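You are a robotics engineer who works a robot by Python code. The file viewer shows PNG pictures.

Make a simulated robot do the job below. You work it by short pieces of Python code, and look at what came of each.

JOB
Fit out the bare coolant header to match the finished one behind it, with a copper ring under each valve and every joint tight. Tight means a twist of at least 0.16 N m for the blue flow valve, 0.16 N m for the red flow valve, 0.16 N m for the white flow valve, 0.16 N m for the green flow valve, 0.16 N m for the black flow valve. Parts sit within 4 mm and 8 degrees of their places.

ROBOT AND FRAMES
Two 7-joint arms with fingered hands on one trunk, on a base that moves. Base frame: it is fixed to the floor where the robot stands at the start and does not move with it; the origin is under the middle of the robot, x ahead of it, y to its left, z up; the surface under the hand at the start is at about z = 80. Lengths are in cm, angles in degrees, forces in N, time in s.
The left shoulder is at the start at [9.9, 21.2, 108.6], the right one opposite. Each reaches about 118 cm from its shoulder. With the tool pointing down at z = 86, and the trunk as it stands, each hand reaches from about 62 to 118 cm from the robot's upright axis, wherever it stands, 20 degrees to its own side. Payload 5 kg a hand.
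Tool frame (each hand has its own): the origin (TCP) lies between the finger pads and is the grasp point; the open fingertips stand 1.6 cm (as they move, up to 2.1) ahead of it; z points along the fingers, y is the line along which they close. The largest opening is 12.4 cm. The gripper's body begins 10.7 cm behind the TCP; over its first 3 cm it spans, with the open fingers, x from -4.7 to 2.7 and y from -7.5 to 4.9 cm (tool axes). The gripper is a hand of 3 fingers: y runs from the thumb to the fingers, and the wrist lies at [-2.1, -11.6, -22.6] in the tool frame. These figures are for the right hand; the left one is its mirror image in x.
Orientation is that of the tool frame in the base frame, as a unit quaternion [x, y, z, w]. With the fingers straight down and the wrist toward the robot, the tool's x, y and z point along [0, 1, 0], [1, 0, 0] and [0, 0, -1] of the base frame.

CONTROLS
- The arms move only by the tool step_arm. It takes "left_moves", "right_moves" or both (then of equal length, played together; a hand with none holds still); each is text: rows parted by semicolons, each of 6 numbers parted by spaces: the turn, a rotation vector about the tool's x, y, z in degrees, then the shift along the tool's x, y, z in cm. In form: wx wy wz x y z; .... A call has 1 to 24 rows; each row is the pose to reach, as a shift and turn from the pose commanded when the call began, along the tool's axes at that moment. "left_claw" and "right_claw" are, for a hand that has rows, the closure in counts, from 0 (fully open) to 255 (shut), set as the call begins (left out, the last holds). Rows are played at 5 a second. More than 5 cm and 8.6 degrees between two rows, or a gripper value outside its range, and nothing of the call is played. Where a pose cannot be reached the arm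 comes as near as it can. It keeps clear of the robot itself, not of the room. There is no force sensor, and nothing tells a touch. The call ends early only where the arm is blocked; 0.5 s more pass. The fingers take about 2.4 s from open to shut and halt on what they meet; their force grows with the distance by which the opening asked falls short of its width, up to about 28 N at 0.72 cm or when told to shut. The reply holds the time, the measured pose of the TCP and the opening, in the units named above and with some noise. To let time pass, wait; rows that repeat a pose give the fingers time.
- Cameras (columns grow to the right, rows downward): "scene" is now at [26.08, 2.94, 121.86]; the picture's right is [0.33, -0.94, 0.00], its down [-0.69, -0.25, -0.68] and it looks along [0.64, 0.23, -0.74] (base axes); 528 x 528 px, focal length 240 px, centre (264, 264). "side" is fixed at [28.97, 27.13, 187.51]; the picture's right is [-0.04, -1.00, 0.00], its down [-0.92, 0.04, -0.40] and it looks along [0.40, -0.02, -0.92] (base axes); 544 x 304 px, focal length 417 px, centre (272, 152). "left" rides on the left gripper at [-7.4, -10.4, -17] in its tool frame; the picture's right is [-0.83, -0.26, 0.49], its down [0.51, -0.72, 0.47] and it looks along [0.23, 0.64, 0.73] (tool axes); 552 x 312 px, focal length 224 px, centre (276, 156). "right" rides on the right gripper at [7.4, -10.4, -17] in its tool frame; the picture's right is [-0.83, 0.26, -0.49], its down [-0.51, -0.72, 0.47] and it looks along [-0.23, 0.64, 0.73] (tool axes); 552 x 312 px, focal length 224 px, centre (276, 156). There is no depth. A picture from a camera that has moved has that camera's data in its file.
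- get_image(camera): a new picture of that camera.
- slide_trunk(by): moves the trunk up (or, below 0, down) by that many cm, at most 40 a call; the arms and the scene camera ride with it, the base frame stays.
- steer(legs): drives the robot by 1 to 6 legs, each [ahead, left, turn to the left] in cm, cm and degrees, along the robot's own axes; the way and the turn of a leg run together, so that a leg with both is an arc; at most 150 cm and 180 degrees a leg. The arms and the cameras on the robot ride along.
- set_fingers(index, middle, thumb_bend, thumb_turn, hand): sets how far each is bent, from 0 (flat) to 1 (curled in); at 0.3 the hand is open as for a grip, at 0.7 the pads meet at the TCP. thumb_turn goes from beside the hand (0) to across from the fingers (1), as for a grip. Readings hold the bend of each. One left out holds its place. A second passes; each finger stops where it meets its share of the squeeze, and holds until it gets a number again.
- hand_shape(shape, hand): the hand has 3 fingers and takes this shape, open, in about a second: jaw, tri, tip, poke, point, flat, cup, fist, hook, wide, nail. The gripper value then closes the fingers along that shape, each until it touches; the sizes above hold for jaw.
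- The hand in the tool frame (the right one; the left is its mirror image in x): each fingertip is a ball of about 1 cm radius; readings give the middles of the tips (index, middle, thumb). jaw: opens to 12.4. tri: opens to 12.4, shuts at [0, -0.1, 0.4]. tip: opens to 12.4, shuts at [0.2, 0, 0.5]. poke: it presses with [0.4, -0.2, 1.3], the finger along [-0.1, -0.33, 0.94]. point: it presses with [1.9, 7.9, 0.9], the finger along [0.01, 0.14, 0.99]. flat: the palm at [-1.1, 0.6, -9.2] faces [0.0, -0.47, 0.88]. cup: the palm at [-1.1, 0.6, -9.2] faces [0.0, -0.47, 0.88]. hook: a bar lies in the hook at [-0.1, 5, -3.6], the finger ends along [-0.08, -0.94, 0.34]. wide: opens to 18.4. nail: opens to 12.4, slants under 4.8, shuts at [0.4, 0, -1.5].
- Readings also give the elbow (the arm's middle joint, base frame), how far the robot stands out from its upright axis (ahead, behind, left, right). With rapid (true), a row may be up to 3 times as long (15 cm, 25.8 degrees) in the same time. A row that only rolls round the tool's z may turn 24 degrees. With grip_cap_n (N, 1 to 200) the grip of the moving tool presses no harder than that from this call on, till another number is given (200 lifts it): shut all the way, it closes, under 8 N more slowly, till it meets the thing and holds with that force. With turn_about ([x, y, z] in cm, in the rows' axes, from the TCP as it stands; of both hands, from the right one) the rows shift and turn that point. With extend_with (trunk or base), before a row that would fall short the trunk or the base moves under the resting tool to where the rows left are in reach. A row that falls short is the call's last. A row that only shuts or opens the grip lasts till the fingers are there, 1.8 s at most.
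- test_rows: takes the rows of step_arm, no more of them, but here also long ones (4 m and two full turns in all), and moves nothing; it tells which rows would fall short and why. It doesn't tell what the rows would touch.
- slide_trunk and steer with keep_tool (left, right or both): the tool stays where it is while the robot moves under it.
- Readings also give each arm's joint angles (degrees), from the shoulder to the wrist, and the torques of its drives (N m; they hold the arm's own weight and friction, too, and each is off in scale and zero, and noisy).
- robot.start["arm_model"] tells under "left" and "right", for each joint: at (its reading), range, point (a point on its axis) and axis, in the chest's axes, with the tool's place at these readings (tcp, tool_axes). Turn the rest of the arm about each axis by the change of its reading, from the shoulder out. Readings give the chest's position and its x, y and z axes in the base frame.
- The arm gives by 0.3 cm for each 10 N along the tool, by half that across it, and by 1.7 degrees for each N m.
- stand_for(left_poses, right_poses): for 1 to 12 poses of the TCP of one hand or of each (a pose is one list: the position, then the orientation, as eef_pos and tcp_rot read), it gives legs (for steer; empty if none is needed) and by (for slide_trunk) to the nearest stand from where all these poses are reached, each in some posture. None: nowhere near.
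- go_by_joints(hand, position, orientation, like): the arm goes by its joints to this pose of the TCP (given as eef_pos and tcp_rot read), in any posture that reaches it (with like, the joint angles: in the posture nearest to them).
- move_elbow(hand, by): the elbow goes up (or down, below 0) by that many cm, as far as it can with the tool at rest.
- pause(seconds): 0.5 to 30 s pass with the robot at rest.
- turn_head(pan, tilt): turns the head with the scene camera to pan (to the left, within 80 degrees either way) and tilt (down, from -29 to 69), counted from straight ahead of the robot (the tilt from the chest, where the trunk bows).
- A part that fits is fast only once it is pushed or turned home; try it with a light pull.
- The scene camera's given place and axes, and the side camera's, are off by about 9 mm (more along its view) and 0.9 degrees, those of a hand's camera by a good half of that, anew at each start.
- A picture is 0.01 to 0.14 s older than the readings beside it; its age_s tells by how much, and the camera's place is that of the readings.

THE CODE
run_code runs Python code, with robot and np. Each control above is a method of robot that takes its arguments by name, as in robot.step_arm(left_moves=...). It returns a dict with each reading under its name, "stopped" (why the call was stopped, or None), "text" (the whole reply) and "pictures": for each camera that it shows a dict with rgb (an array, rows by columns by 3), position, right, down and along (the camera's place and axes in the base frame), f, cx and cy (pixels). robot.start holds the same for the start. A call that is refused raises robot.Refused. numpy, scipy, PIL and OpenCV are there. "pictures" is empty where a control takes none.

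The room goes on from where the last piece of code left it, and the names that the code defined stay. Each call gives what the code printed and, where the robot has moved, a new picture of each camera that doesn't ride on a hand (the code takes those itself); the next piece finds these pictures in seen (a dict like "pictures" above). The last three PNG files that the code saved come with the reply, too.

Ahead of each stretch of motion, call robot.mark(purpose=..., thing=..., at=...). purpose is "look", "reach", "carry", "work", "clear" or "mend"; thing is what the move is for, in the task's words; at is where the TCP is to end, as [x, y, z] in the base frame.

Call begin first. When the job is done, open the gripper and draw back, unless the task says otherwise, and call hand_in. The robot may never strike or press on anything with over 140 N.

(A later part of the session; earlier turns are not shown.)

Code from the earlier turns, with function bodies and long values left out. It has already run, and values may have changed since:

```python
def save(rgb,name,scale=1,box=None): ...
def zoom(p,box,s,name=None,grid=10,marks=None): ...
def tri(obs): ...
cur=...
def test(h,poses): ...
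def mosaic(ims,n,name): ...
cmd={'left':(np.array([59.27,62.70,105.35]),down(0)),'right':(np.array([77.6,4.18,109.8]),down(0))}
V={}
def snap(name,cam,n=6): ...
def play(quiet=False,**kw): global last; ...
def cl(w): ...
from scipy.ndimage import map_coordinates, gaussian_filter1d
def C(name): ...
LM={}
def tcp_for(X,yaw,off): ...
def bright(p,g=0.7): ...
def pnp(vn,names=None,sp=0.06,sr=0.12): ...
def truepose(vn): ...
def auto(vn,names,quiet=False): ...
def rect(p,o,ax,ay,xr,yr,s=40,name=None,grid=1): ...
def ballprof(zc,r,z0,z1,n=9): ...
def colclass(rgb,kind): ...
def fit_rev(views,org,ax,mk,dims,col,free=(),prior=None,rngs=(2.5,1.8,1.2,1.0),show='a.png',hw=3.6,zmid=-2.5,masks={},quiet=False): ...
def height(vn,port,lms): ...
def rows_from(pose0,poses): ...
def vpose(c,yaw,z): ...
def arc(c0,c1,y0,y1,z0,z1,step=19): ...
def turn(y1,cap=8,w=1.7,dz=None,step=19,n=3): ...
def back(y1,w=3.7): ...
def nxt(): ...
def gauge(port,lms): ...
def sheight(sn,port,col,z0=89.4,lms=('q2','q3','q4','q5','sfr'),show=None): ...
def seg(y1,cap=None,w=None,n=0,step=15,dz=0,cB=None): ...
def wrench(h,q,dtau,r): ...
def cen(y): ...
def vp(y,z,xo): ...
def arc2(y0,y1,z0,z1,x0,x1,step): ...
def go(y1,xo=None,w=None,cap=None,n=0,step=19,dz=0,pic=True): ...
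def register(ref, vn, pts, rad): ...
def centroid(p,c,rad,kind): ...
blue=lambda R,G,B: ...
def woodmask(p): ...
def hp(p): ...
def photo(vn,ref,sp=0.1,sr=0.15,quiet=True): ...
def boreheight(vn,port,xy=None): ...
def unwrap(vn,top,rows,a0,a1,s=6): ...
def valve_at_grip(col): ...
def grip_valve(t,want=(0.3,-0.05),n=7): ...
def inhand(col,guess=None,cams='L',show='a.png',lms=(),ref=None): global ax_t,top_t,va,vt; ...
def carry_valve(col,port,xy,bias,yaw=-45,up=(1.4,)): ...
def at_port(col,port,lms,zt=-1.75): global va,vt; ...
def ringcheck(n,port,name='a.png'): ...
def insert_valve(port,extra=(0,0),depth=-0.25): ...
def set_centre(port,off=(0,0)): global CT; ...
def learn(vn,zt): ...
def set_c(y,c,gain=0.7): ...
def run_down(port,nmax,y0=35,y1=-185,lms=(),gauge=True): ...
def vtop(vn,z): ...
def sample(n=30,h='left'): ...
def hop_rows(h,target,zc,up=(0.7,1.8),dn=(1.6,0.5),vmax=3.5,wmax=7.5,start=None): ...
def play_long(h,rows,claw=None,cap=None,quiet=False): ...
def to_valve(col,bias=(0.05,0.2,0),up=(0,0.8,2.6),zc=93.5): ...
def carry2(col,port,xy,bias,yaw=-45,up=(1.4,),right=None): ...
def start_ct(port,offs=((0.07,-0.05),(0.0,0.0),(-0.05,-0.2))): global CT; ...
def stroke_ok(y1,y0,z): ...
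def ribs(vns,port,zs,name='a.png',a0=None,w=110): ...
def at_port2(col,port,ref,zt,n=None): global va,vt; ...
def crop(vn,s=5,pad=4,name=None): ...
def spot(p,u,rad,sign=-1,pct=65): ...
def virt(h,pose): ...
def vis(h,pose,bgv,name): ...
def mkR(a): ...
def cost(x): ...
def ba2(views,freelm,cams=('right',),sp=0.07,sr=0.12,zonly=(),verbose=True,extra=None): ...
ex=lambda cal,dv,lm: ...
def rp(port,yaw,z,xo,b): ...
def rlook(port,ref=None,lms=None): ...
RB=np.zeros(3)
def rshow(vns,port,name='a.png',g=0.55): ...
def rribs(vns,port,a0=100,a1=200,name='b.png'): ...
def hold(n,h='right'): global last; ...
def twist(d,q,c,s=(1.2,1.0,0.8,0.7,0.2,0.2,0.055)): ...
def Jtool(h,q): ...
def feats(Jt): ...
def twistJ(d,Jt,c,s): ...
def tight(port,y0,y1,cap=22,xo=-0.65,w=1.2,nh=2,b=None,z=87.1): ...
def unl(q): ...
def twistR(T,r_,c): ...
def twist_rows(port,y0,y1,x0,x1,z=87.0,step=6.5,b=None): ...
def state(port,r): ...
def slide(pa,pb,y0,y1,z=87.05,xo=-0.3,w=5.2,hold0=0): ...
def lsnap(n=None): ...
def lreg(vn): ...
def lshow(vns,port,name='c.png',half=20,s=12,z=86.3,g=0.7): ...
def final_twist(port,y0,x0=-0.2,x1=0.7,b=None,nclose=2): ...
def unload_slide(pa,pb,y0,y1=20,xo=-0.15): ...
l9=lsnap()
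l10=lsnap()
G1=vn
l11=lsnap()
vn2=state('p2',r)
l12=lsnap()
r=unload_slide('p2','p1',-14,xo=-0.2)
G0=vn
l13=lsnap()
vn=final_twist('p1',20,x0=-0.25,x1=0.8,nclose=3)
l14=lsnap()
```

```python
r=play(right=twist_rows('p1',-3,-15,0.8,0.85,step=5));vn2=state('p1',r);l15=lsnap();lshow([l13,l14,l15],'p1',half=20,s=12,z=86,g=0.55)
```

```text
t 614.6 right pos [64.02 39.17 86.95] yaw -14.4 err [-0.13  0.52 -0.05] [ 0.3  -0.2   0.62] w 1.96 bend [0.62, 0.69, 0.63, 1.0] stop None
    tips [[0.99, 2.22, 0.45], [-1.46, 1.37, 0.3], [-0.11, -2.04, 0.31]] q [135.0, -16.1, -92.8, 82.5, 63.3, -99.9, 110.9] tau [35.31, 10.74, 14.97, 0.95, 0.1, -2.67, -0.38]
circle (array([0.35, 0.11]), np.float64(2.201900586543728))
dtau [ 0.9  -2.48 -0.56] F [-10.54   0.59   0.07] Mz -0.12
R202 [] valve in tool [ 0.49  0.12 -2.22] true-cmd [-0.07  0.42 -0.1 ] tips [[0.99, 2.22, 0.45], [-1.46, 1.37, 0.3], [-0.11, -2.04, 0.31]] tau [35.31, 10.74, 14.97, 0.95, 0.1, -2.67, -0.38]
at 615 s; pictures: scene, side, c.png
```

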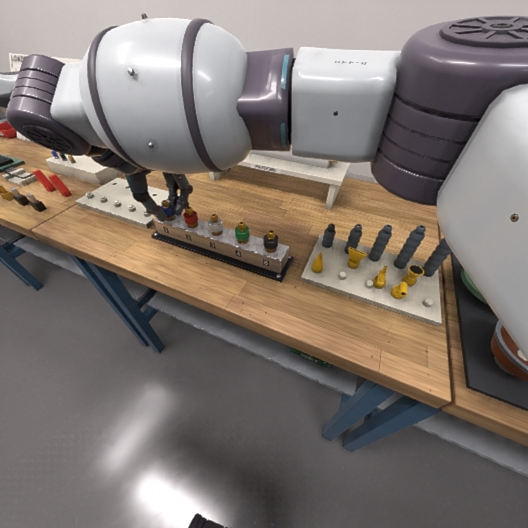

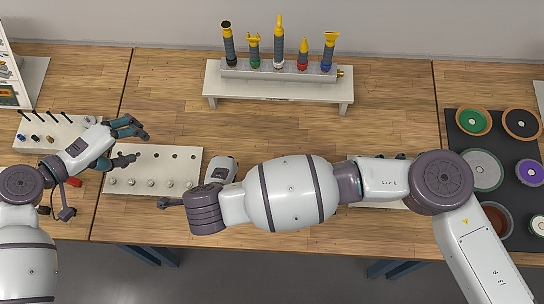

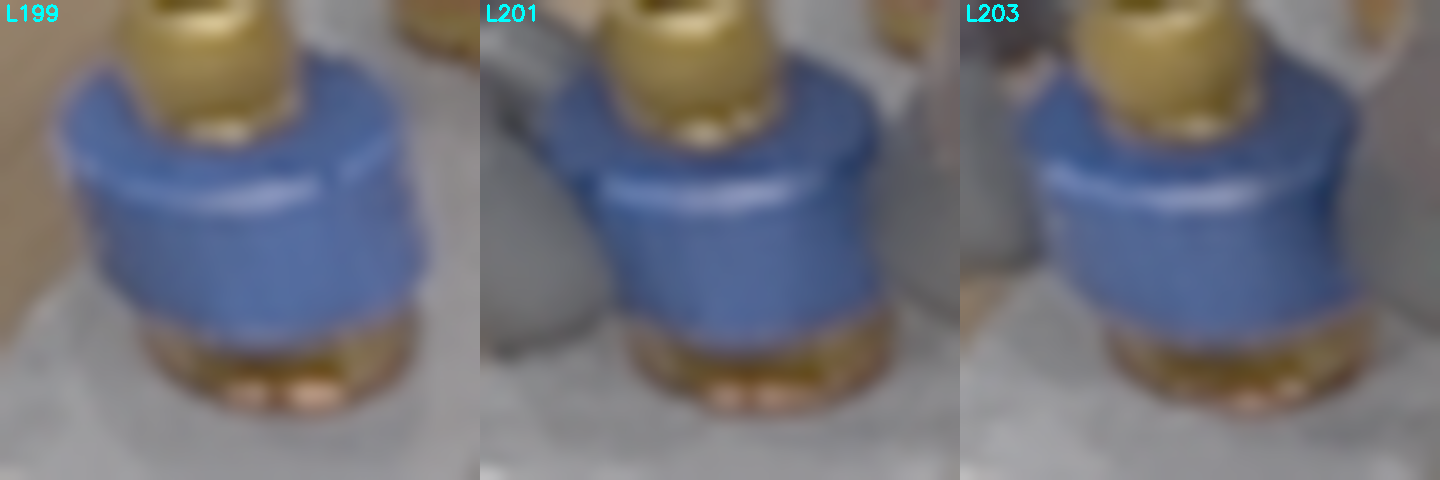

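```python
r=play(right=[rp('p1',y,87.05,x,RB) for y,x in((-15,0.45),(-14,0.2),(-9,0.0),(-1,-0.2),(7,-0.35),(15,-0.42),(20,-0.42))],right_claw=cl(3.7))
vn=rlook('p1');l16=lsnap()
rows=[rp('p1',20,87.0,-0.42,RB)]*2+[rp('p1',20-a,87.0,-0.42+1.45*f,RB) for a,f in((2,0.05),(6,0.2),(11,0.42),(15,0.65),(19,0.85),(23,0.97),(26,1))]
r=play(right=rows,right_claw=cl(0.3),grip_cap_n=28);vn=state('p1',r);l17=lsnap();lshow([l13,l16,l17],'p1',half=20,s=12,z=86,g=0.55)
```

```text
t 616.5 right pos [64.16 39.98 87.  ] yaw 20.1 err [-0.06  0.08 -0.05] [-0.23 -0.12  0.11] w 3.91 bend [0.58, 0.58, 0.57, 1.0] stop None
    tips [[0.8, 2.76, 0.47], [-1.46, 2.87, 0.38], [-0.01, -2.99, 0.35]] q [134.9, -9.0, -92.5, 89.7, 60.5, -80.3, 82.6] tau [36.23, 4.56, 18.1, 0.23, -0.72, 0.29, 0.3]
R204 [] valve in tool [-0.35  0.01 -2.05] true-cmd [-0.04 -0.08  0.03] tips [[0.8, 2.76, 0.47], [-1.46, 2.87, 0.38], [-0.01, -2.99, 0.35]] tau [36.23, 4.56, 18.1, 0.23, -0.72, 0.29, 0.3]
t 619.8 right pos [63.96 39.98 86.9 ] yaw -4.0 err [-0.3   1.52 -0.1 ] [ 0.89 -0.13  2.03] w 1.99 bend [0.66, 0.61, 0.63, 1.0] stop None
    tips [[1.12, 1.61, 0.41], [-1.61, 2.44, 0.57], [-0.49, -1.81, 0.22]] q [135.9, -13.8, -92.7, 85.9, 62.1, -93.8, 103.8] tau [33.49, 23.4, 7.73, 0.07, 1.97, -7.07, -1.46]
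circle (array([-0.74,  0.4 ]), np.float64(2.220801869307501))
dtau [ 2.78 -6.99 -1.64] F [-30.12  -3.87   0.36] Mz -0.39
R206 [] valve in tool [-0.35  0.22 -2.28] true-cmd [-0.14  1.45 -0.15] tips [[1.12, 1.61, 0.41], [-1.61, 2.44, 0.57], [-0.49, -1.81, 0.22]] tau [33.49, 23.4, 7.73, 0.07, 1.97, -7.07, -1.46]
at 620 s; pictures: scene, side, c.png
```

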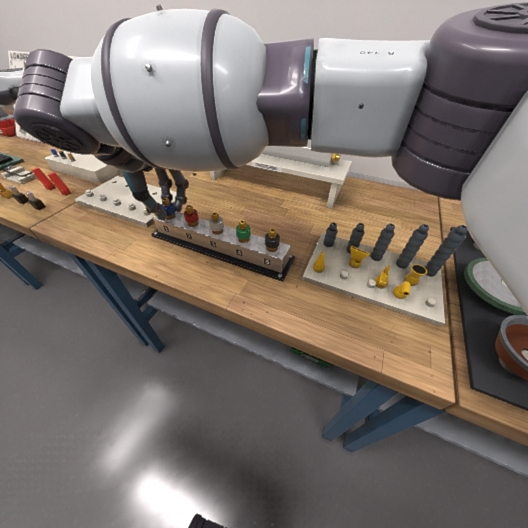

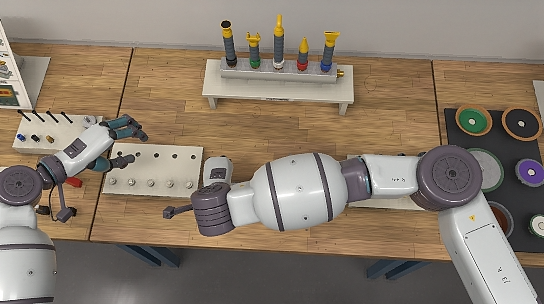

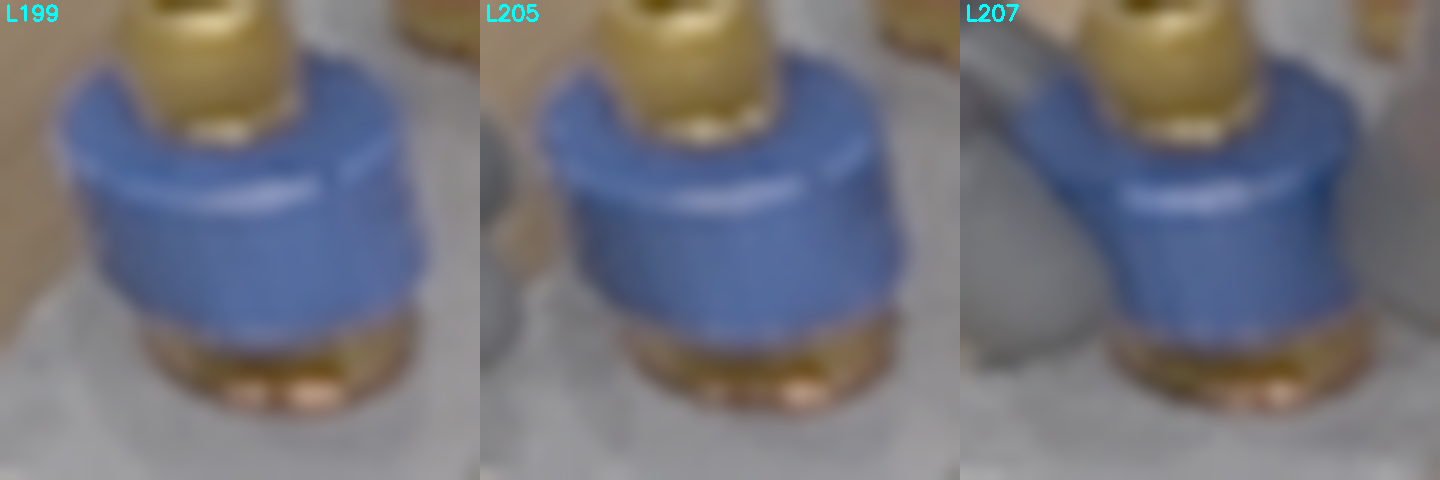

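```python
robot.mark(purpose='reach',thing='black flow valve',at=list(rp('p5',20,87.05,-0.4,RB)[0]))
play(right=[rp('p1',-6,87.0,0.4,RB),rp('p1',-4,87.0,-0.3,RB)],quiet=True)
rows=hop_rows('right',rp('p5',20,87.03,-0.4,RB),92.5,up=(0,0.8,2.6),dn=(3.6,1.8,0.5),vmax=3.6)
cur['right']=cmd['right'];tx=test('right',rows);assert tx.startswith('every'),tx
r=play(right=rows,right_claw=cl(4.2))
vn=rlook('p5');G0=vn;rribs(['R161','R163','R164',vn],'p5',60,200);rshow([vn],'p5')
```

```text
t 625.0 right pos [61.97 14.3  87.03] yaw 20.0 err [-0.03 -0.01  0.  ] [0.07 0.09 0.04] w 4.27 bend [0.57, 0.56, 0.56, 1.0] stop None
    tips [[0.83, 3.11, 0.48], [-1.55, 3.15, 0.55], [-0.05, -3.2, 0.39]] q [134.3, 21.9, -91.9, 122.0, 59.2, -81.6, 83.5] tau [35.27, 1.5, 17.39, 0.26, -0.82, 0.1, 0.27]
R208 ['b2', 'b3', 'b4'] valve in tool [-0.43 -0.02 -2.08] true-cmd [-0.05  0.01 -0.  ] tips [[0.83, 3.11, 0.48], [-1.55, 3.15, 0.55], [-0.05, -3.2, 0.39]] tau [35.27, 1.5, 17.39, 0.26, -0.82, 0.1, 0.27]
at 625 s; pictures: scene, side, b.png, a.png
```

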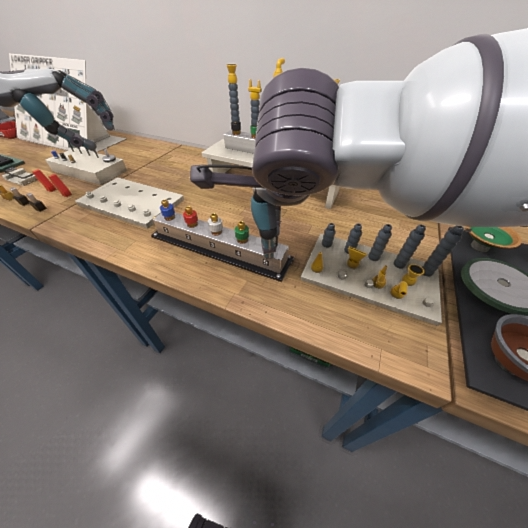

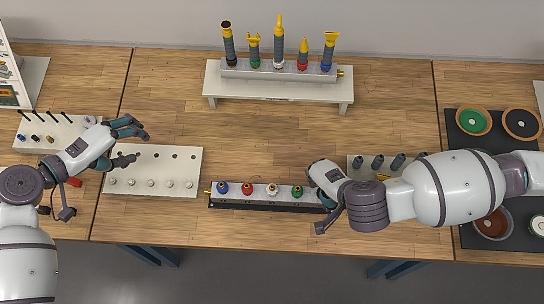

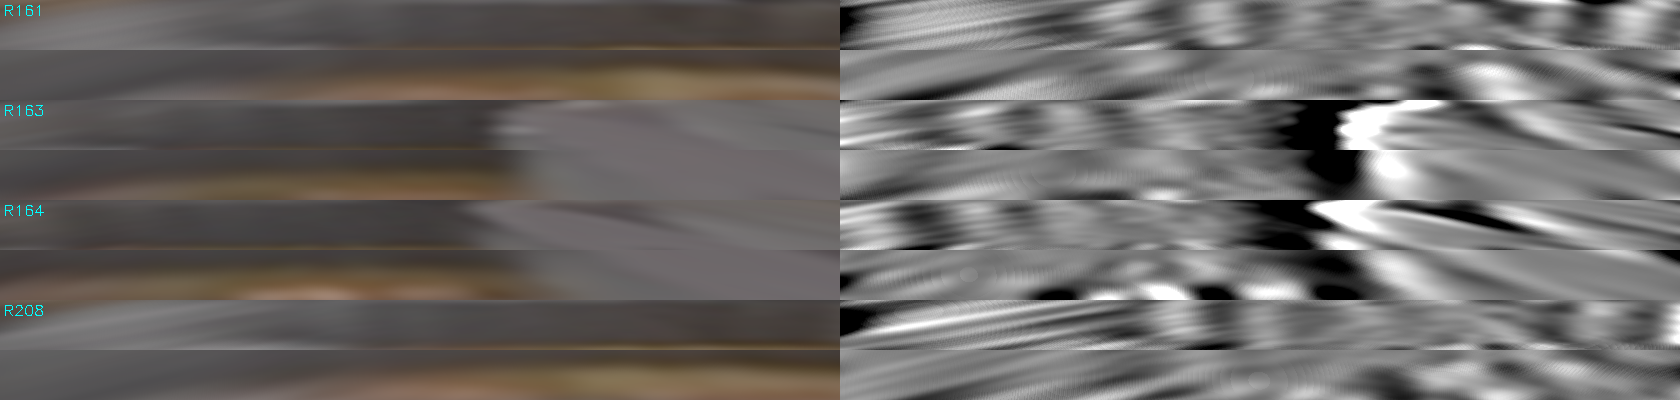

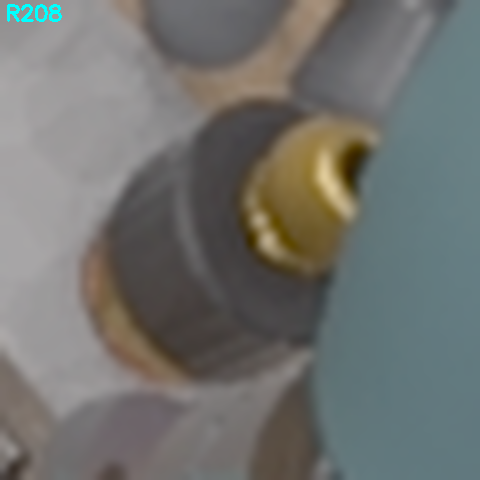

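```python
robot.mark(purpose='work',thing='black flow valve',at=list(rp('p5',-6,87.0,1.0,RB)[0]))
rows=[rp('p5',20,87.0,-0.38,RB)]*2+[rp('p5',20-a,87.0,-0.38+1.35*f,RB) for a,f in((2,0.05),(6,0.2),(11,0.42),(15,0.65),(19,0.85),(24,0.97),(28,1))]
r=play(right=rows,right_claw=cl(0.3),grip_cap_n=28);vn=state('p5',r);rribs(['R161','R163',G0,vn],'p5',60,200)
```

```text
t 628.1 right pos [61.83 13.57 86.98] yaw -7.1 err [-0.18  0.62 -0.02] [ 0.54 -0.44  0.87] w 1.93 bend [0.61, 0.69, 0.64, 1.0] stop None
    tips [[1.07, 2.28, 0.54], [-1.56, 1.26, 0.36], [0.24, -1.96, 0.31]] q [134.4, 16.3, -91.7, 120.4, 60.7, -99.5, 109.2] tau [35.16, 11.81, 11.84, -0.06, 0.37, -3.74, -0.63]
circle (array([0.36, 0.22]), np.float64(2.181507510572615))
dtau [ 1.17 -3.58 -0.81] F [-15.07   0.86   0.11] Mz -0.20
R209 ['b2', 'b3', 'b4'] valve in tool [ 0.53  0.16 -2.08] true-cmd [-0.13  0.48  0.02] tips [[1.07, 2.28, 0.54], [-1.56, 1.26, 0.36], [0.24, -1.96, 0.31]] tau [35.16, 11.81, 11.84, -0.06, 0.37, -3.74, -0.63]
at 628 s; pictures: scene, side, b.png
```

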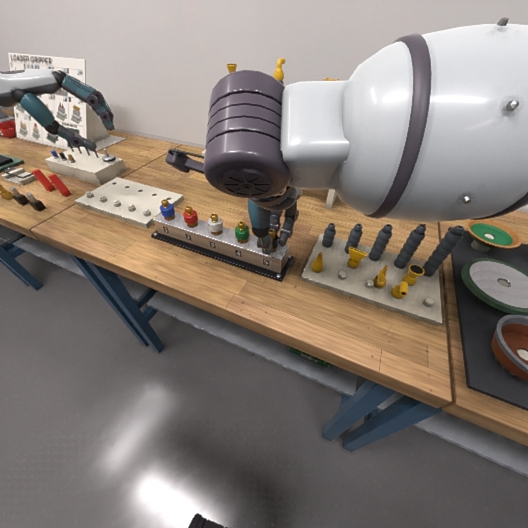

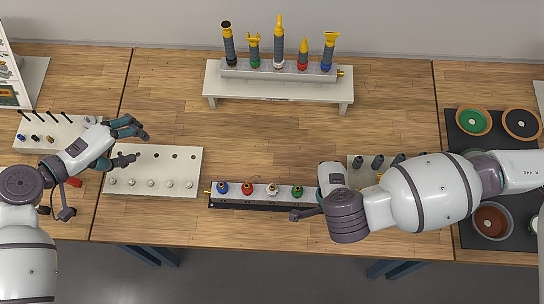

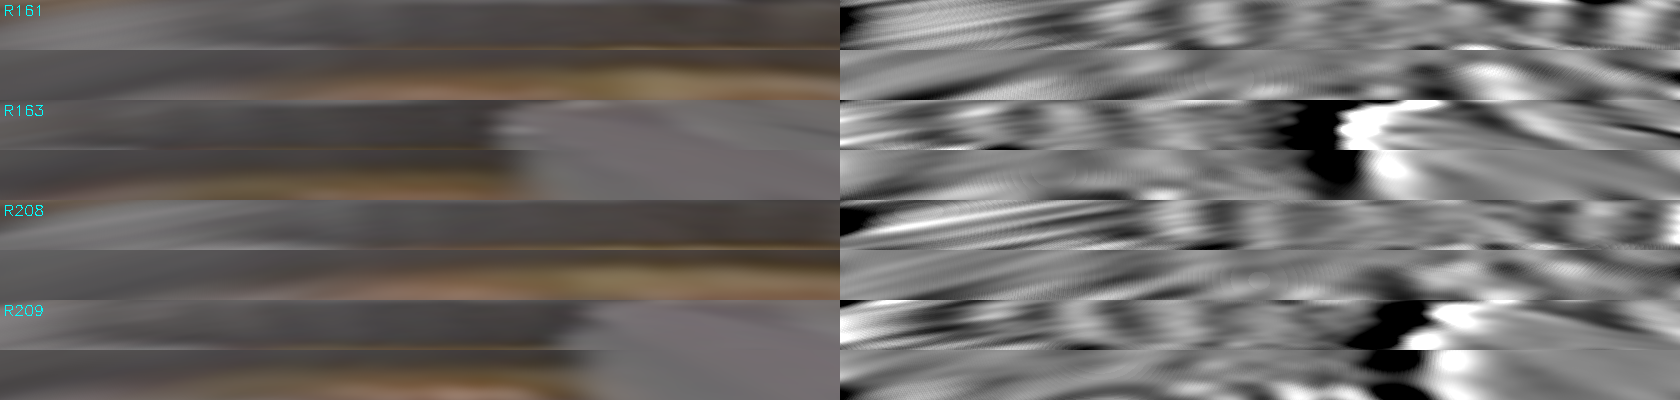

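```python
def sideview(vn,X,zr,w=3,s=50,grid=1):
    p=bright(C(vn),0.7);d=np.array(X[:2])-p['position'][:2];d/=np.linalg.norm(d);ax=np.array([d[1],-d[0],0])
    return rect(p,np.r_[X[:2],0],ax,[0,0,-1],(-w,w),(-zr[1],-zr[0]),s=s,grid=grid)
ims=[sideview(v,LM[l],(80,94),2.5,60) for v,l in(('L135','h5'),('L135','h6'),('S0','h6'),('S0','h7'),('R151','h5'))]
mosaic(ims,5,'a.png')
for v,b in(('R1',(80,0,290,160)),('R151',(260,0,470,110)),('L151',(240,45,380,165))): zoom(bright(C(v),0.8),b,6 if v!='L151' else 8,name={'R1':'b.png','R151':'x.png','L151':'c.png'}[v])
```

```text
at 628 s; pictures: b.png, x.png, c.png
```

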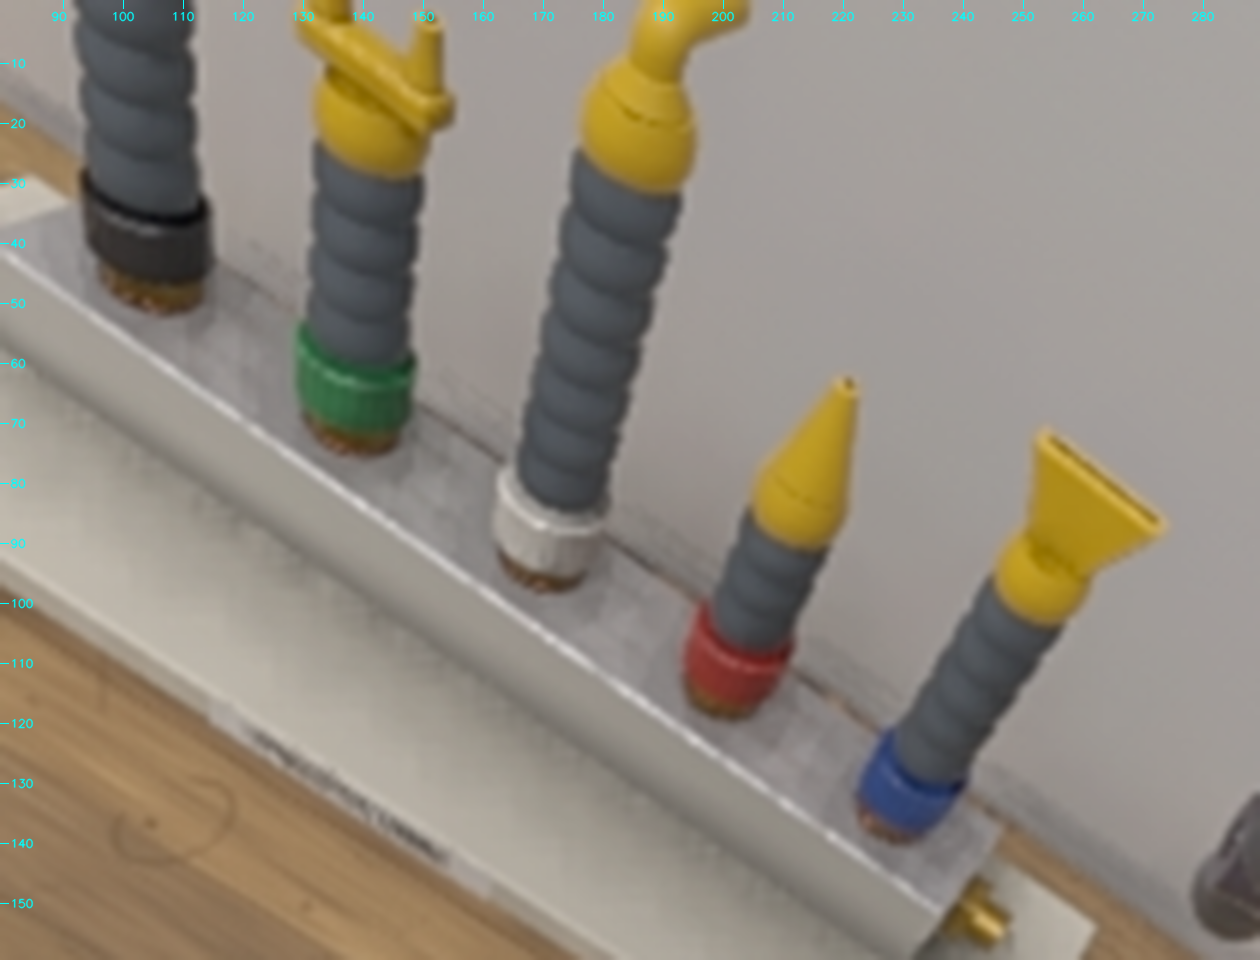

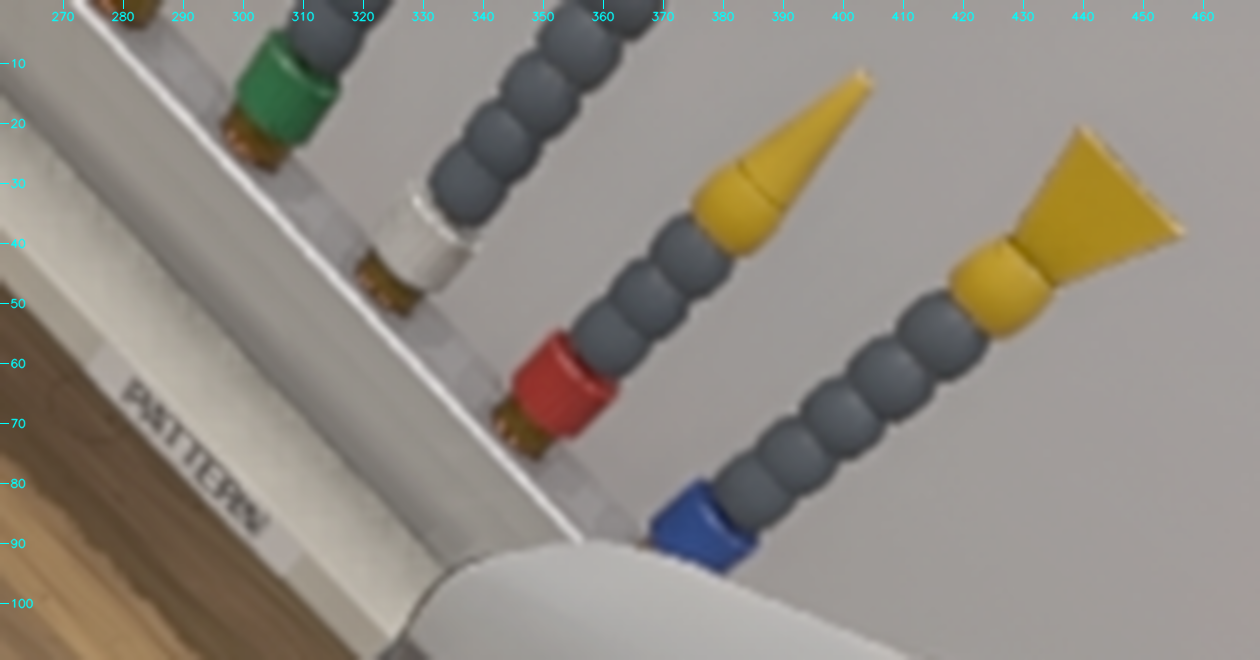

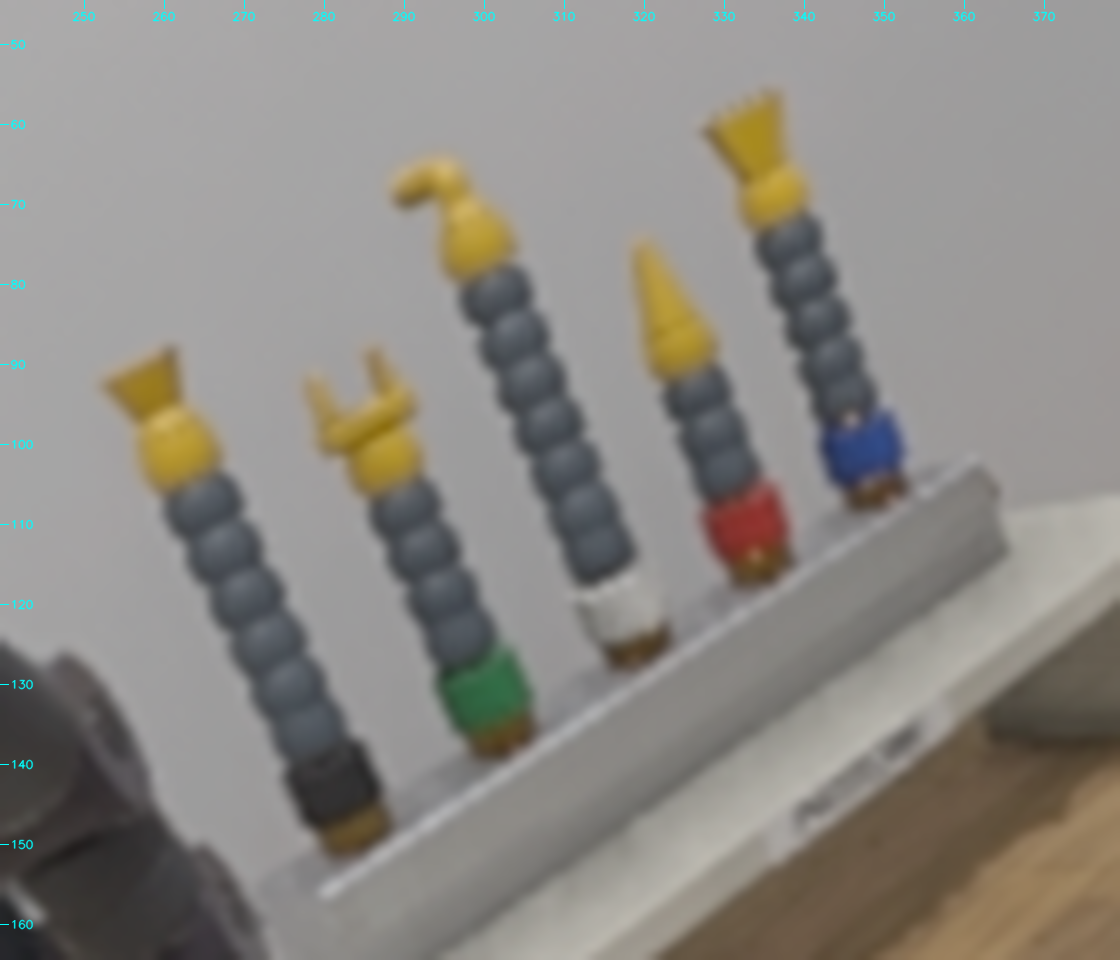

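View a.png

```text
The path a.png is not an absolute path, it should start with `/`. Maybe you meant /a.png?
```

```python
mosaic(ims,5,'a.png')
# pattern axes from the cone tip, fan and valve positions
def px(box,s,X,Y): return np.array([box[0]+X/s-0.5,box[1]+Y/s-0.5])
bR1=(80,0);bR=(260,0);bL=(240,45)
tip=tri([(C('R1'),px(bR1,6,848,380)),(C('R151'),px(bR,6,866,76)),(C('L151'),px(bL,8,644,240))]);print('cone tip',tip)
fa=tri([(C('R1'),px(bR1,6,1043,432)),(C('R151'),px(bR,6,1083,125)),(C('L151'),px(bL,8,706,128))]);fb=tri([(C('R1'),px(bR1,6,1163,524)),(C('R151'),px(bR,6,1186,235)),(C('L151'),px(bL,8,778,92))]);print('fan',fa,fb)
PT=tip[0];PF=(fa[0]+fb[0])/2;PU=(PT-PF)*[1,1,0];print(np.linalg.norm(PU));PU/=np.linalg.norm(PU);print(PU,(fa[0]-fb[0]),np.linalg.norm(fa[0]-fb[0]))
ims2=[sideview(v,X,(PT[2]-13,PT[2]+5),2.5,50) for v,X in(('R151',PT),('L151',PT),('R151',PF),('L151',PF),('L151',PT+PU*6.42),('L151',PT+PU*12.84))]
mosaic(ims2,6,'b.png')
```

```text
cone tip (array([ 95.91,  17.55, 105.25]), [array([-0.13,  1.05]), array([ 0.21, -0.18]), array([-0.43, -0.14])])
fan (array([ 95.64,  12.93, 107.54]), [array([0.11, 0.39]), array([-0.13, -0.15]), array([-0.11, -0.08])]) (array([ 95.21,   9.32, 107.57]), [array([0.3 , 1.08]), array([-0.24, -0.61]), array([-0.25, -0.1 ])])
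6.436045858485177
[ 0.08  1.   -0.  ] [ 0.43  3.61 -0.03] 3.634424911033724
at 628 s; pictures: a.png, b.png
```

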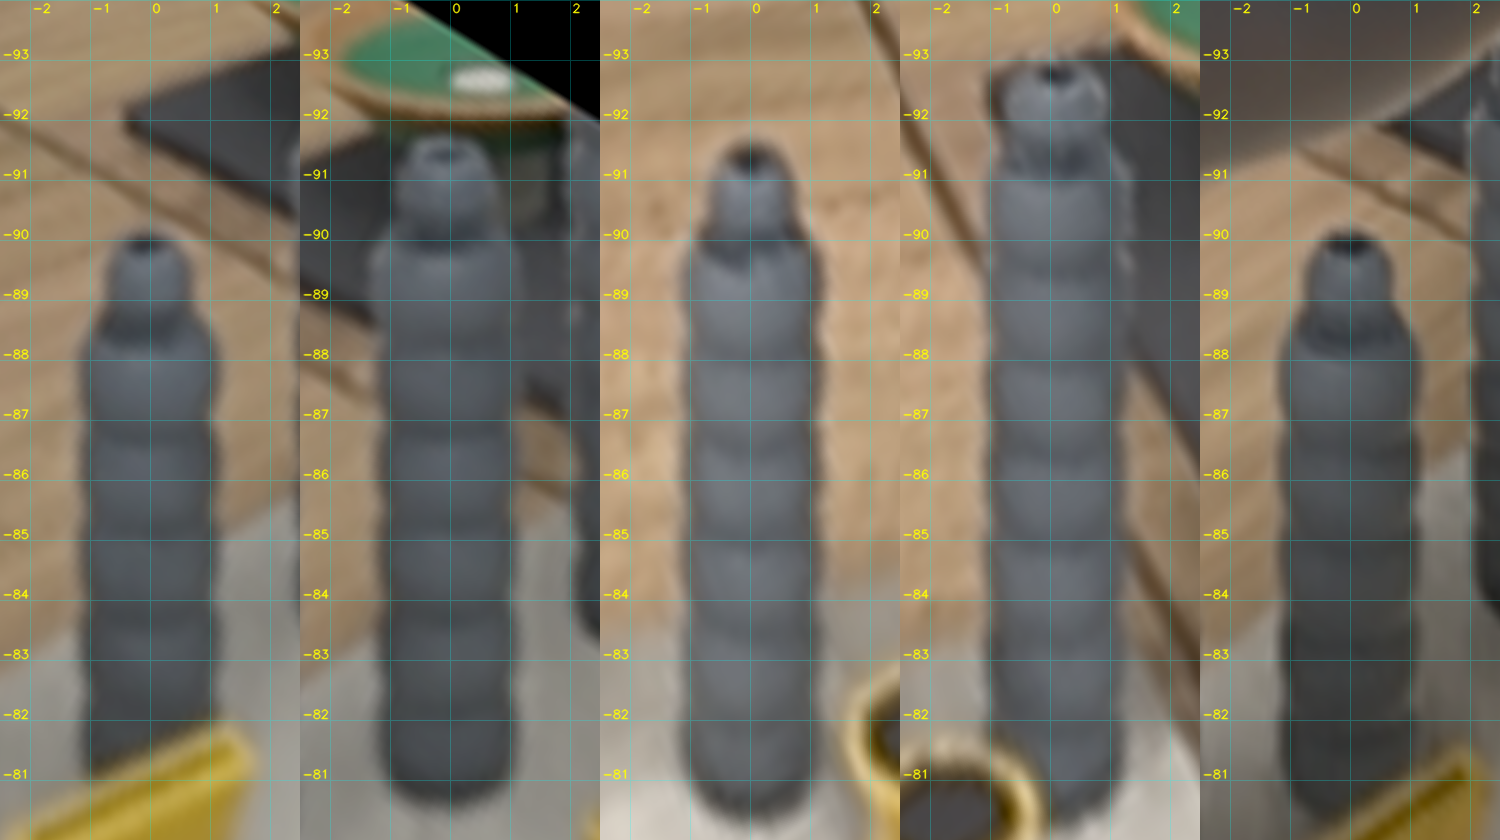

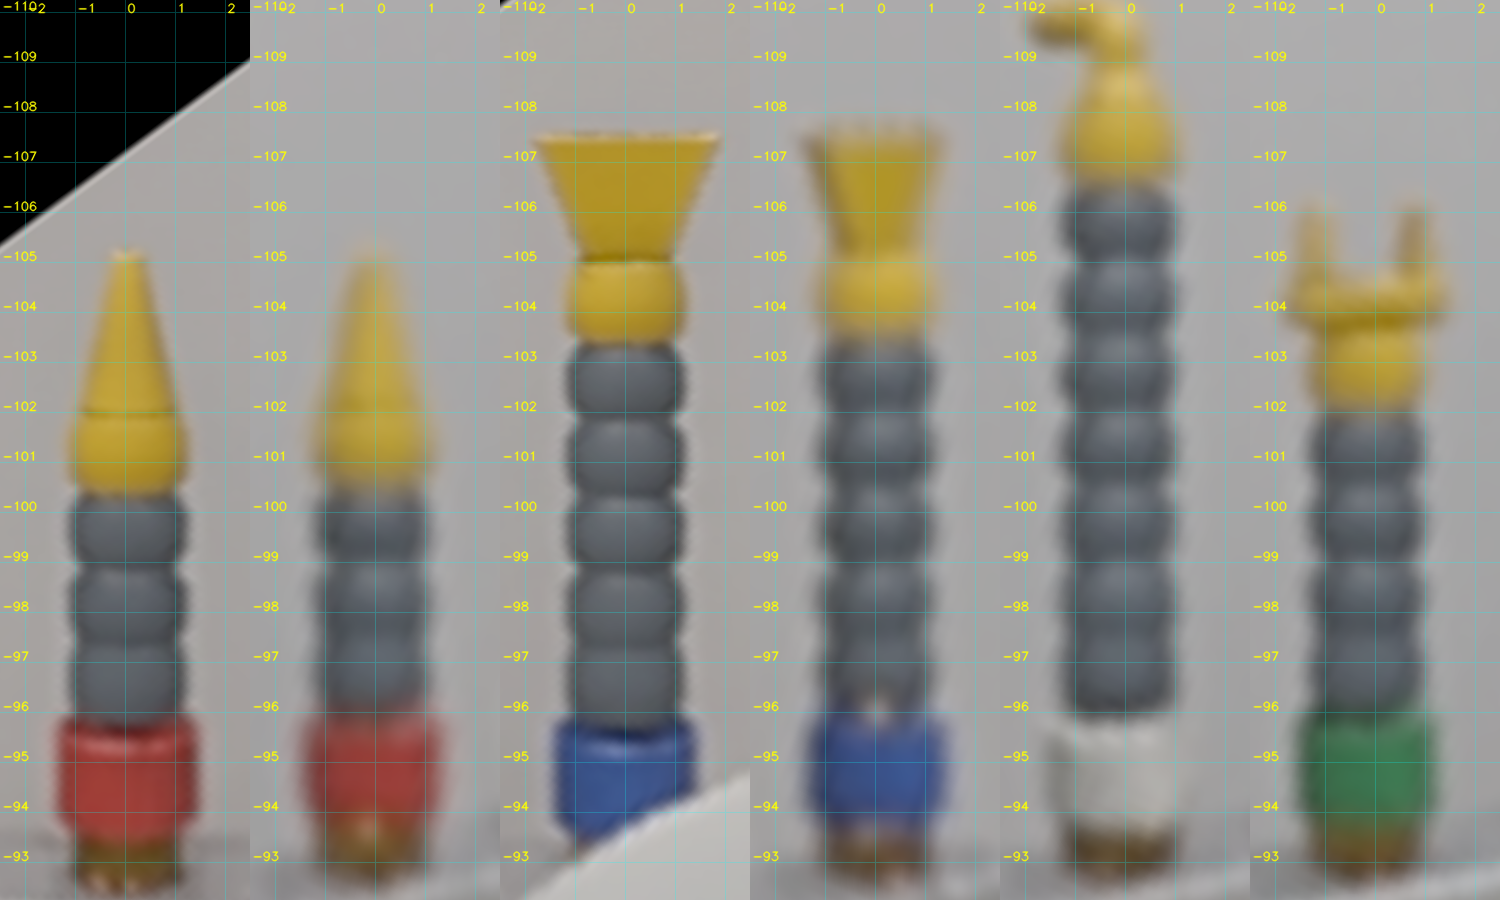

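```python
HD=dict(R=1.2,p=1.5,tr=0.75,tz=0.65,te=1.25)
def hose_parts(n,ks=None,top=True):
    def mk(d):
        P=[('hose',ballprof(d['p']*(k+0.5),d['R'],d['p']*k,d['p']*(k+1),7)) for k in (range(n) if ks is None else ks)]
        if top: P.append(('hose',ballprof(d['p']*n+d['tz'],d['tr'],d['p']*n+0.15,d['p']*n+d['te'],7)))
        return P
    return mk
HB={}
for n,vs in((5,['R2','L135','S0']),(3,['R2','L135','S0']),(4,['R2','L135','S0']),(6,['R2','L135','S0']),(7,['R2','S0'])):
    o=np.r_[LM['h%d'%n][:2],81.17]
    o,a,d=fit_rev(vs,o,[0,0,1],hose_parts(n),HD,'hose',free=('R','tr','te'),prior=lambda o,a:a[:2]/0.01,show='a.png' if n==5 else None,hw=6,zmid=4.3,rngs=(1.8,1.3,1.0));HB[n]=o;print(n,'top',o+a*(1.5*n+d['te']),LM['h%d'%n])
```

```text
fit org [70.36 -7.17 81.13] axis [-0.001, -0.001, 1.0] tilt 0.1 n [3, 10, 6] sd [0.09 0.09 0.09] [0.55 0.55] rms 0.33 {'R': np.float64(1.08), 'tr': np.float64(0.75), 'te': np.float64(1.19)}
5 top [70.35 -7.17 89.82] [70.32 -6.91 89.92]
fit org [71.14  3.3  81.61] axis [-0.002, -0.002, 1.0] tilt 0.2 n [8, 8, 7] sd [0.15 0.07 0.12] [0.56 0.55] rms 0.49 {'R': np.float64(1.06), 'tr': np.float64(0.52), 'te': np.float64(1.24)}
3 top [71.12  3.28 87.36] [71.2   3.4  86.93]
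fit org [70.65 -1.76 81.32] axis [-0.002, -0.001, 1.0] tilt 0.1 n [1, 3, 0] sd [0.23 0.2  0.26] [0.57 0.57] rms 0.45 {'R': np.float64(1.27), 'tr': np.float64(0.62), 'te': np.float64(1.24)}
4 top [70.64 -1.77 88.56] [70.77 -1.78 88.41]
fit org [ 69.65 -11.58  81.39] axis [-0.004, -0.007, 1.0] tilt 0.5 n [7, 50, 16] sd [0.06 0.07 0.03] [0.37 0.48] rms 0.53 {'R': np.float64(1.25), 'tr': np.float64(0.84), 'te': np.float64(1.34)}
6 top [ 69.6  -11.65  91.73] [ 69.86 -12.09  91.42]
fit org [ 69.28 -17.33  81.32] axis [0.0, -0.0, 1.0] tilt 0.0 n [6, 29] sd [0.16 0.08 0.14] [0.52 0.43] rms 0.47 {'R': np.float64(1.05), 'tr': np.float64(0.72), 'te': np.float64(1.32)}
7 top [ 69.28 -17.33  93.14] [ 69.57 -17.24  92.74]
at 628 s; pictures: a.png
```

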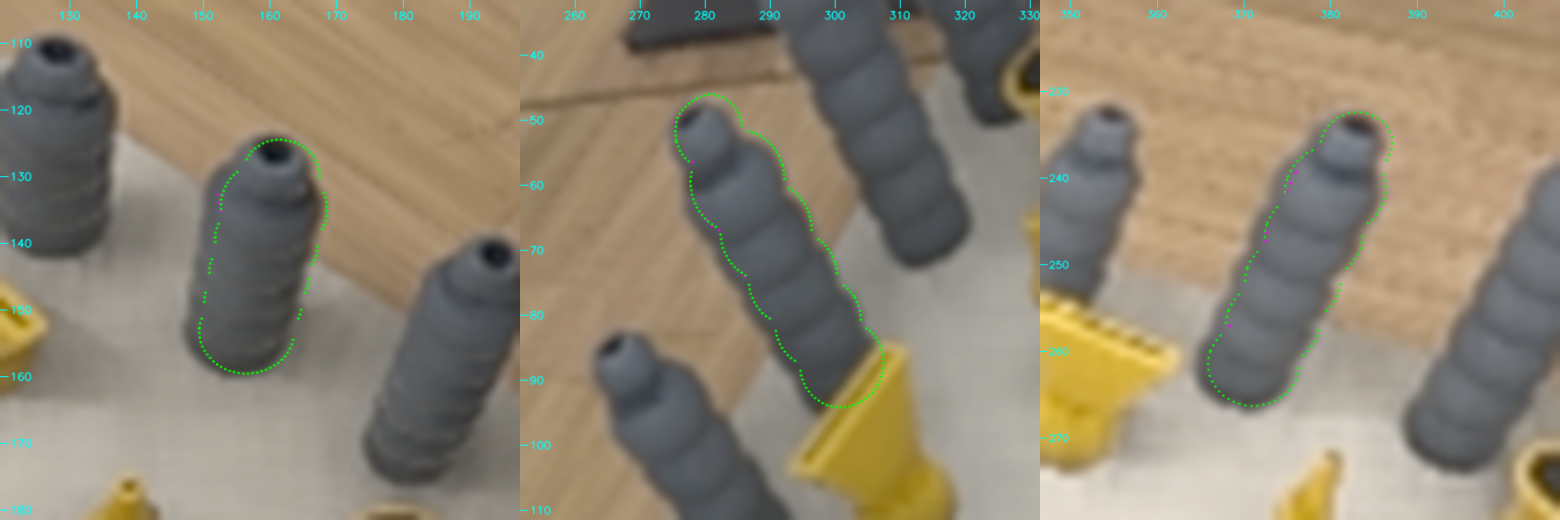

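```python
_cc=globals().setdefault('_cc0',colclass)
def colclass(rgb,kind):
    R,G,B=rgb[...,0],rgb[...,1],rgb[...,2];S=R+G+B+1
    if kind=='hose': return ((B-R)/S>0.0)&((B-R)/S<0.13)&((B-G)/S>-0.005)&(S<380)
    return _cc0(rgb,kind)
def find_edges(p,ol,parts,col,rng,mask=None):
    im=p['rgb'].astype(np.float32);ss=np.arange(-rng-3,rng+3.01,0.1);res=[]
    if not ol: return res
    Q=np.array([o[4] for o in ol])[:,None]+ss[None,:,None]*np.array([o[5] for o in ol])[:,None]
    v=np.stack([map_coordinates(im[...,c],[Q[...,1],Q[...,0]],order=3,mode='nearest',prefilter=False) for c in range(3)],-1)
    g=np.linalg.norm(gaussian_filter1d(v,3,axis=1,order=1,mode='nearest'),axis=2)*10;H,W=im.shape[:2]
    for o,vv,gg in zip(ol,v,g):
        if mask is not None and mask(o[4]): continue
        if not(3<o[4][0]<W-4 and 3<o[4][1]<H-4): continue
        kind=parts[o[0]][0];kind=col if kind=='body' else kind;best=None;k=27 if kind=='hose' else 15
        for j in range(30,len(ss)-30):
            if gg[j]>=gg[j-1] and gg[j]>gg[j+1] and gg[j]>(8 if kind=='hose' else 5) and colclass(vv[j-k],kind) and not(kind in('hose','yellow') and colclass(vv[j+29],kind)):
                sc=gg[j]*np.exp(-0.5*(ss[j]/rng)**2)
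                if best is None or sc>best[0]: best=(sc,ss[j],gg[j])
        if best: res.append((o,o[4]+o[5]*best[1],min(1,best[2]/15)*(parts[o[0]][2] if len(parts[o[0]])>2 else 1)))
    return res
for n,vs in((5,['R2','L135','S0']),(3,['R2','L135','S0']),(4,['R2','L135','S0']),(6,['R2','L135','S0']),(7,['R2','S0'])):
    o=np.r_[LM['h%d'%n][:2],81.17]
    o,a,d=fit_rev(vs,o,[0,0,1],hose_parts(n),HD,'hose',free=('R','tr','te'),prior=lambda o,a:a[:2]/0.01,show='a.png' if n==5 else None,hw=6,zmid=4.3,rngs=(1.8,1.3,1.0));HB[n]=o;print(n,'top',o+a*(1.5*n+d['te']),LM['h%d'%n])
```

```text
fit org [70.34 -6.92 81.03] axis [0.005, -0.002, 1.0] tilt 0.3 n [37, 77, 60] sd [0.02 0.02 0.02] [0.18 0.18] rms 0.39 {'R': np.float64(1.21), 'tr': np.float64(0.79), 'te': np.float64(1.31)}
5 top [70.38 -6.94 89.84] [70.32 -6.91 89.92]
fit org [71.21  3.38 81.04] axis [-0.0, 0.0, 1.0] tilt 0.0 n [58, 67, 42] sd [0.02 0.01 0.02] [0.29 0.21] rms 0.41 {'R': np.float64(1.21), 'tr': np.float64(0.8), 'te': np.float64(1.24)}
3 top [71.21  3.38 86.78] [71.2   3.4  86.93]
fit org [70.77 -1.75 81.07] axis [0.003, -0.004, 1.0] tilt 0.3 n [36, 82, 33] sd [0.02 0.02 0.02] [0.23 0.21] rms 0.45 {'R': np.float64(1.2), 'tr': np.float64(0.78), 'te': np.float64(1.23)}
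4 top [70.79 -1.78 88.29] [70.77 -1.78 88.41]
fit org [ 69.96 -12.11  81.05] axis [-0.01, 0.0, 1.0] tilt 0.6 n [40, 84, 76] sd [0.02 0.02 0.02] [0.17 0.18] rms 0.46 {'R': np.float64(1.21), 'tr': np.float64(0.79), 'te': np.float64(1.25)}
6 top [ 69.86 -12.11  91.3 ] [ 69.86 -12.09  91.42]
fit org [ 69.42 -17.24  81.05] axis [-0.003, -0.002, 1.0] tilt 0.2 n [54, 69] sd [0.04 0.02 0.06] [0.26 0.15] rms 0.36 {'R': np.float64(1.2), 'tr': np.float64(0.82), 'te': np.float64(1.22)}
7 top [ 69.38 -17.27  92.77] [ 69.57 -17.24  92.74]
at 628 s; pictures: a.png
```

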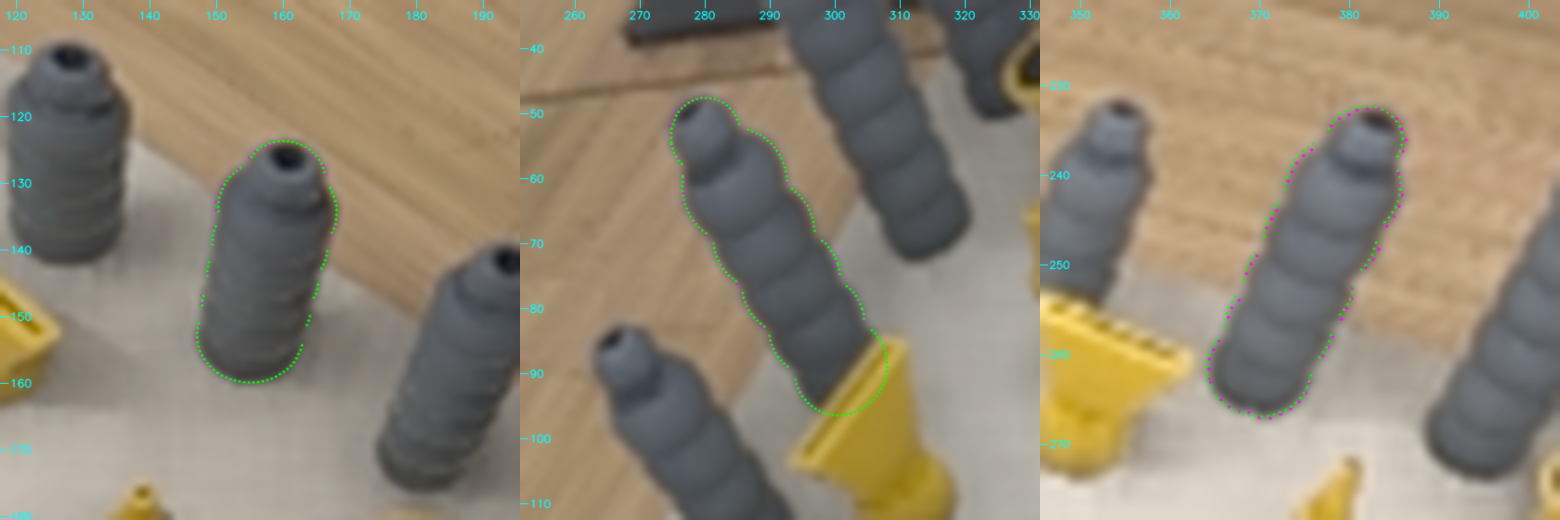

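```python
HD.update(tr=0.79)
HY=-5;HO=np.array([-0.33,-0.05,0.45])
def hose_grip_pose(n,zg): return tcp_for(np.r_[(HB[n][:2]+LM['h%d'%n][:2])/2,81.05+zg],HY,HO)
g=hose_grip_pose(5,4.5);robot.mark(purpose='reach',thing='five-link hose',at=list(g[0]))
play(right=[rp('p5',-8,87.0,0.45,RB)],quiet=True)
rows=hop_rows('right',g,93.6,up=(0,0.8,2.6),dn=(6.6,4.4,2.4,0.9,0.2),vmax=3.6)
cur['right']=cmd['right'];tx=test('right',rows);assert tx.startswith('every'),tx
r=play(right=rows,right_claw=cl(3.9),grip_cap_n=20)
def hose_look(n,o,a=(0,0,1),cams=('right','scene'),ks=None,top=True,prior=None,ref=None,show='a.png',hw=5.5):
    k=nxt();vs=[]
    for c in cams:
        vn={'right':'R','scene':'S','left':'L'}[c]+str(k);snap(vn,c,10);vs.append(vn)
        if c=='scene': auto(vn,['sfr','sfl'],True);pnp(vn,sp=0.1)
        if c=='right' and ref: photo(vn,ref,quiet=False)
    o,a,_=fit_rev(vs,o,a,hose_parts(n,ks,top),HD,'hose',prior=prior,show=show,hw=hw,zmid=0.75*n+0.5,rngs=(2.5,1.8,1.2,1.0))
    pm,Rm=truepose('R%d'%k);s=(0.45-(Rm.T@(o-pm))[2])/(Rm.T@a)[2];print('in tool at tips',Rm.T@(o+a*s-pm),'grip height %.2f'%s,'true-cmd',pm-cmd['right'][0]);return o,a,k
o,a,k=hose_look(5,HB[5],prior=lambda o,a:np.r_[a[:2]/0.005,(o[2]-81.05)/0.05],ref='R2');save(V['R%d'%k]['rgb'],'b.png',2)
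```

```text
t 633.4 right pos [70.25 -6.49 85.94] yaw -5.2 err [-0.16  0.1  -0.06] [ 0.08  0.08 -0.19] w 3.95 bend [0.57, 0.58, 0.56, 1.0] stop None
    tips [[0.8, 2.99, 0.53], [-1.45, 2.89, 0.53], [-0.04, -3.05, 0.32]] q [131.9, 42.2, -91.3, 123.4, 56.8, -87.4, 87.4] tau [34.09, -0.75, 17.34, 3.07, -0.94, 0.17, 0.45]
R210 photo 6430 [-0.18 -0.05  0.29 -0.23  0.41 -0.09] corr 0.81
fit org [70.27 -7.04 81.05] axis [0.004, 0.002, 1.0] tilt 0.3 n [47, 3] sd [0.03 0.02 0.05] [0.22 0.22] rms 0.47 {}
in tool at tips [-0.53  0.2   0.45] grip height 4.80 true-cmd [-0.27  0.11  0.31]
at 633 s; pictures: scene, side, a.png, b.png
```

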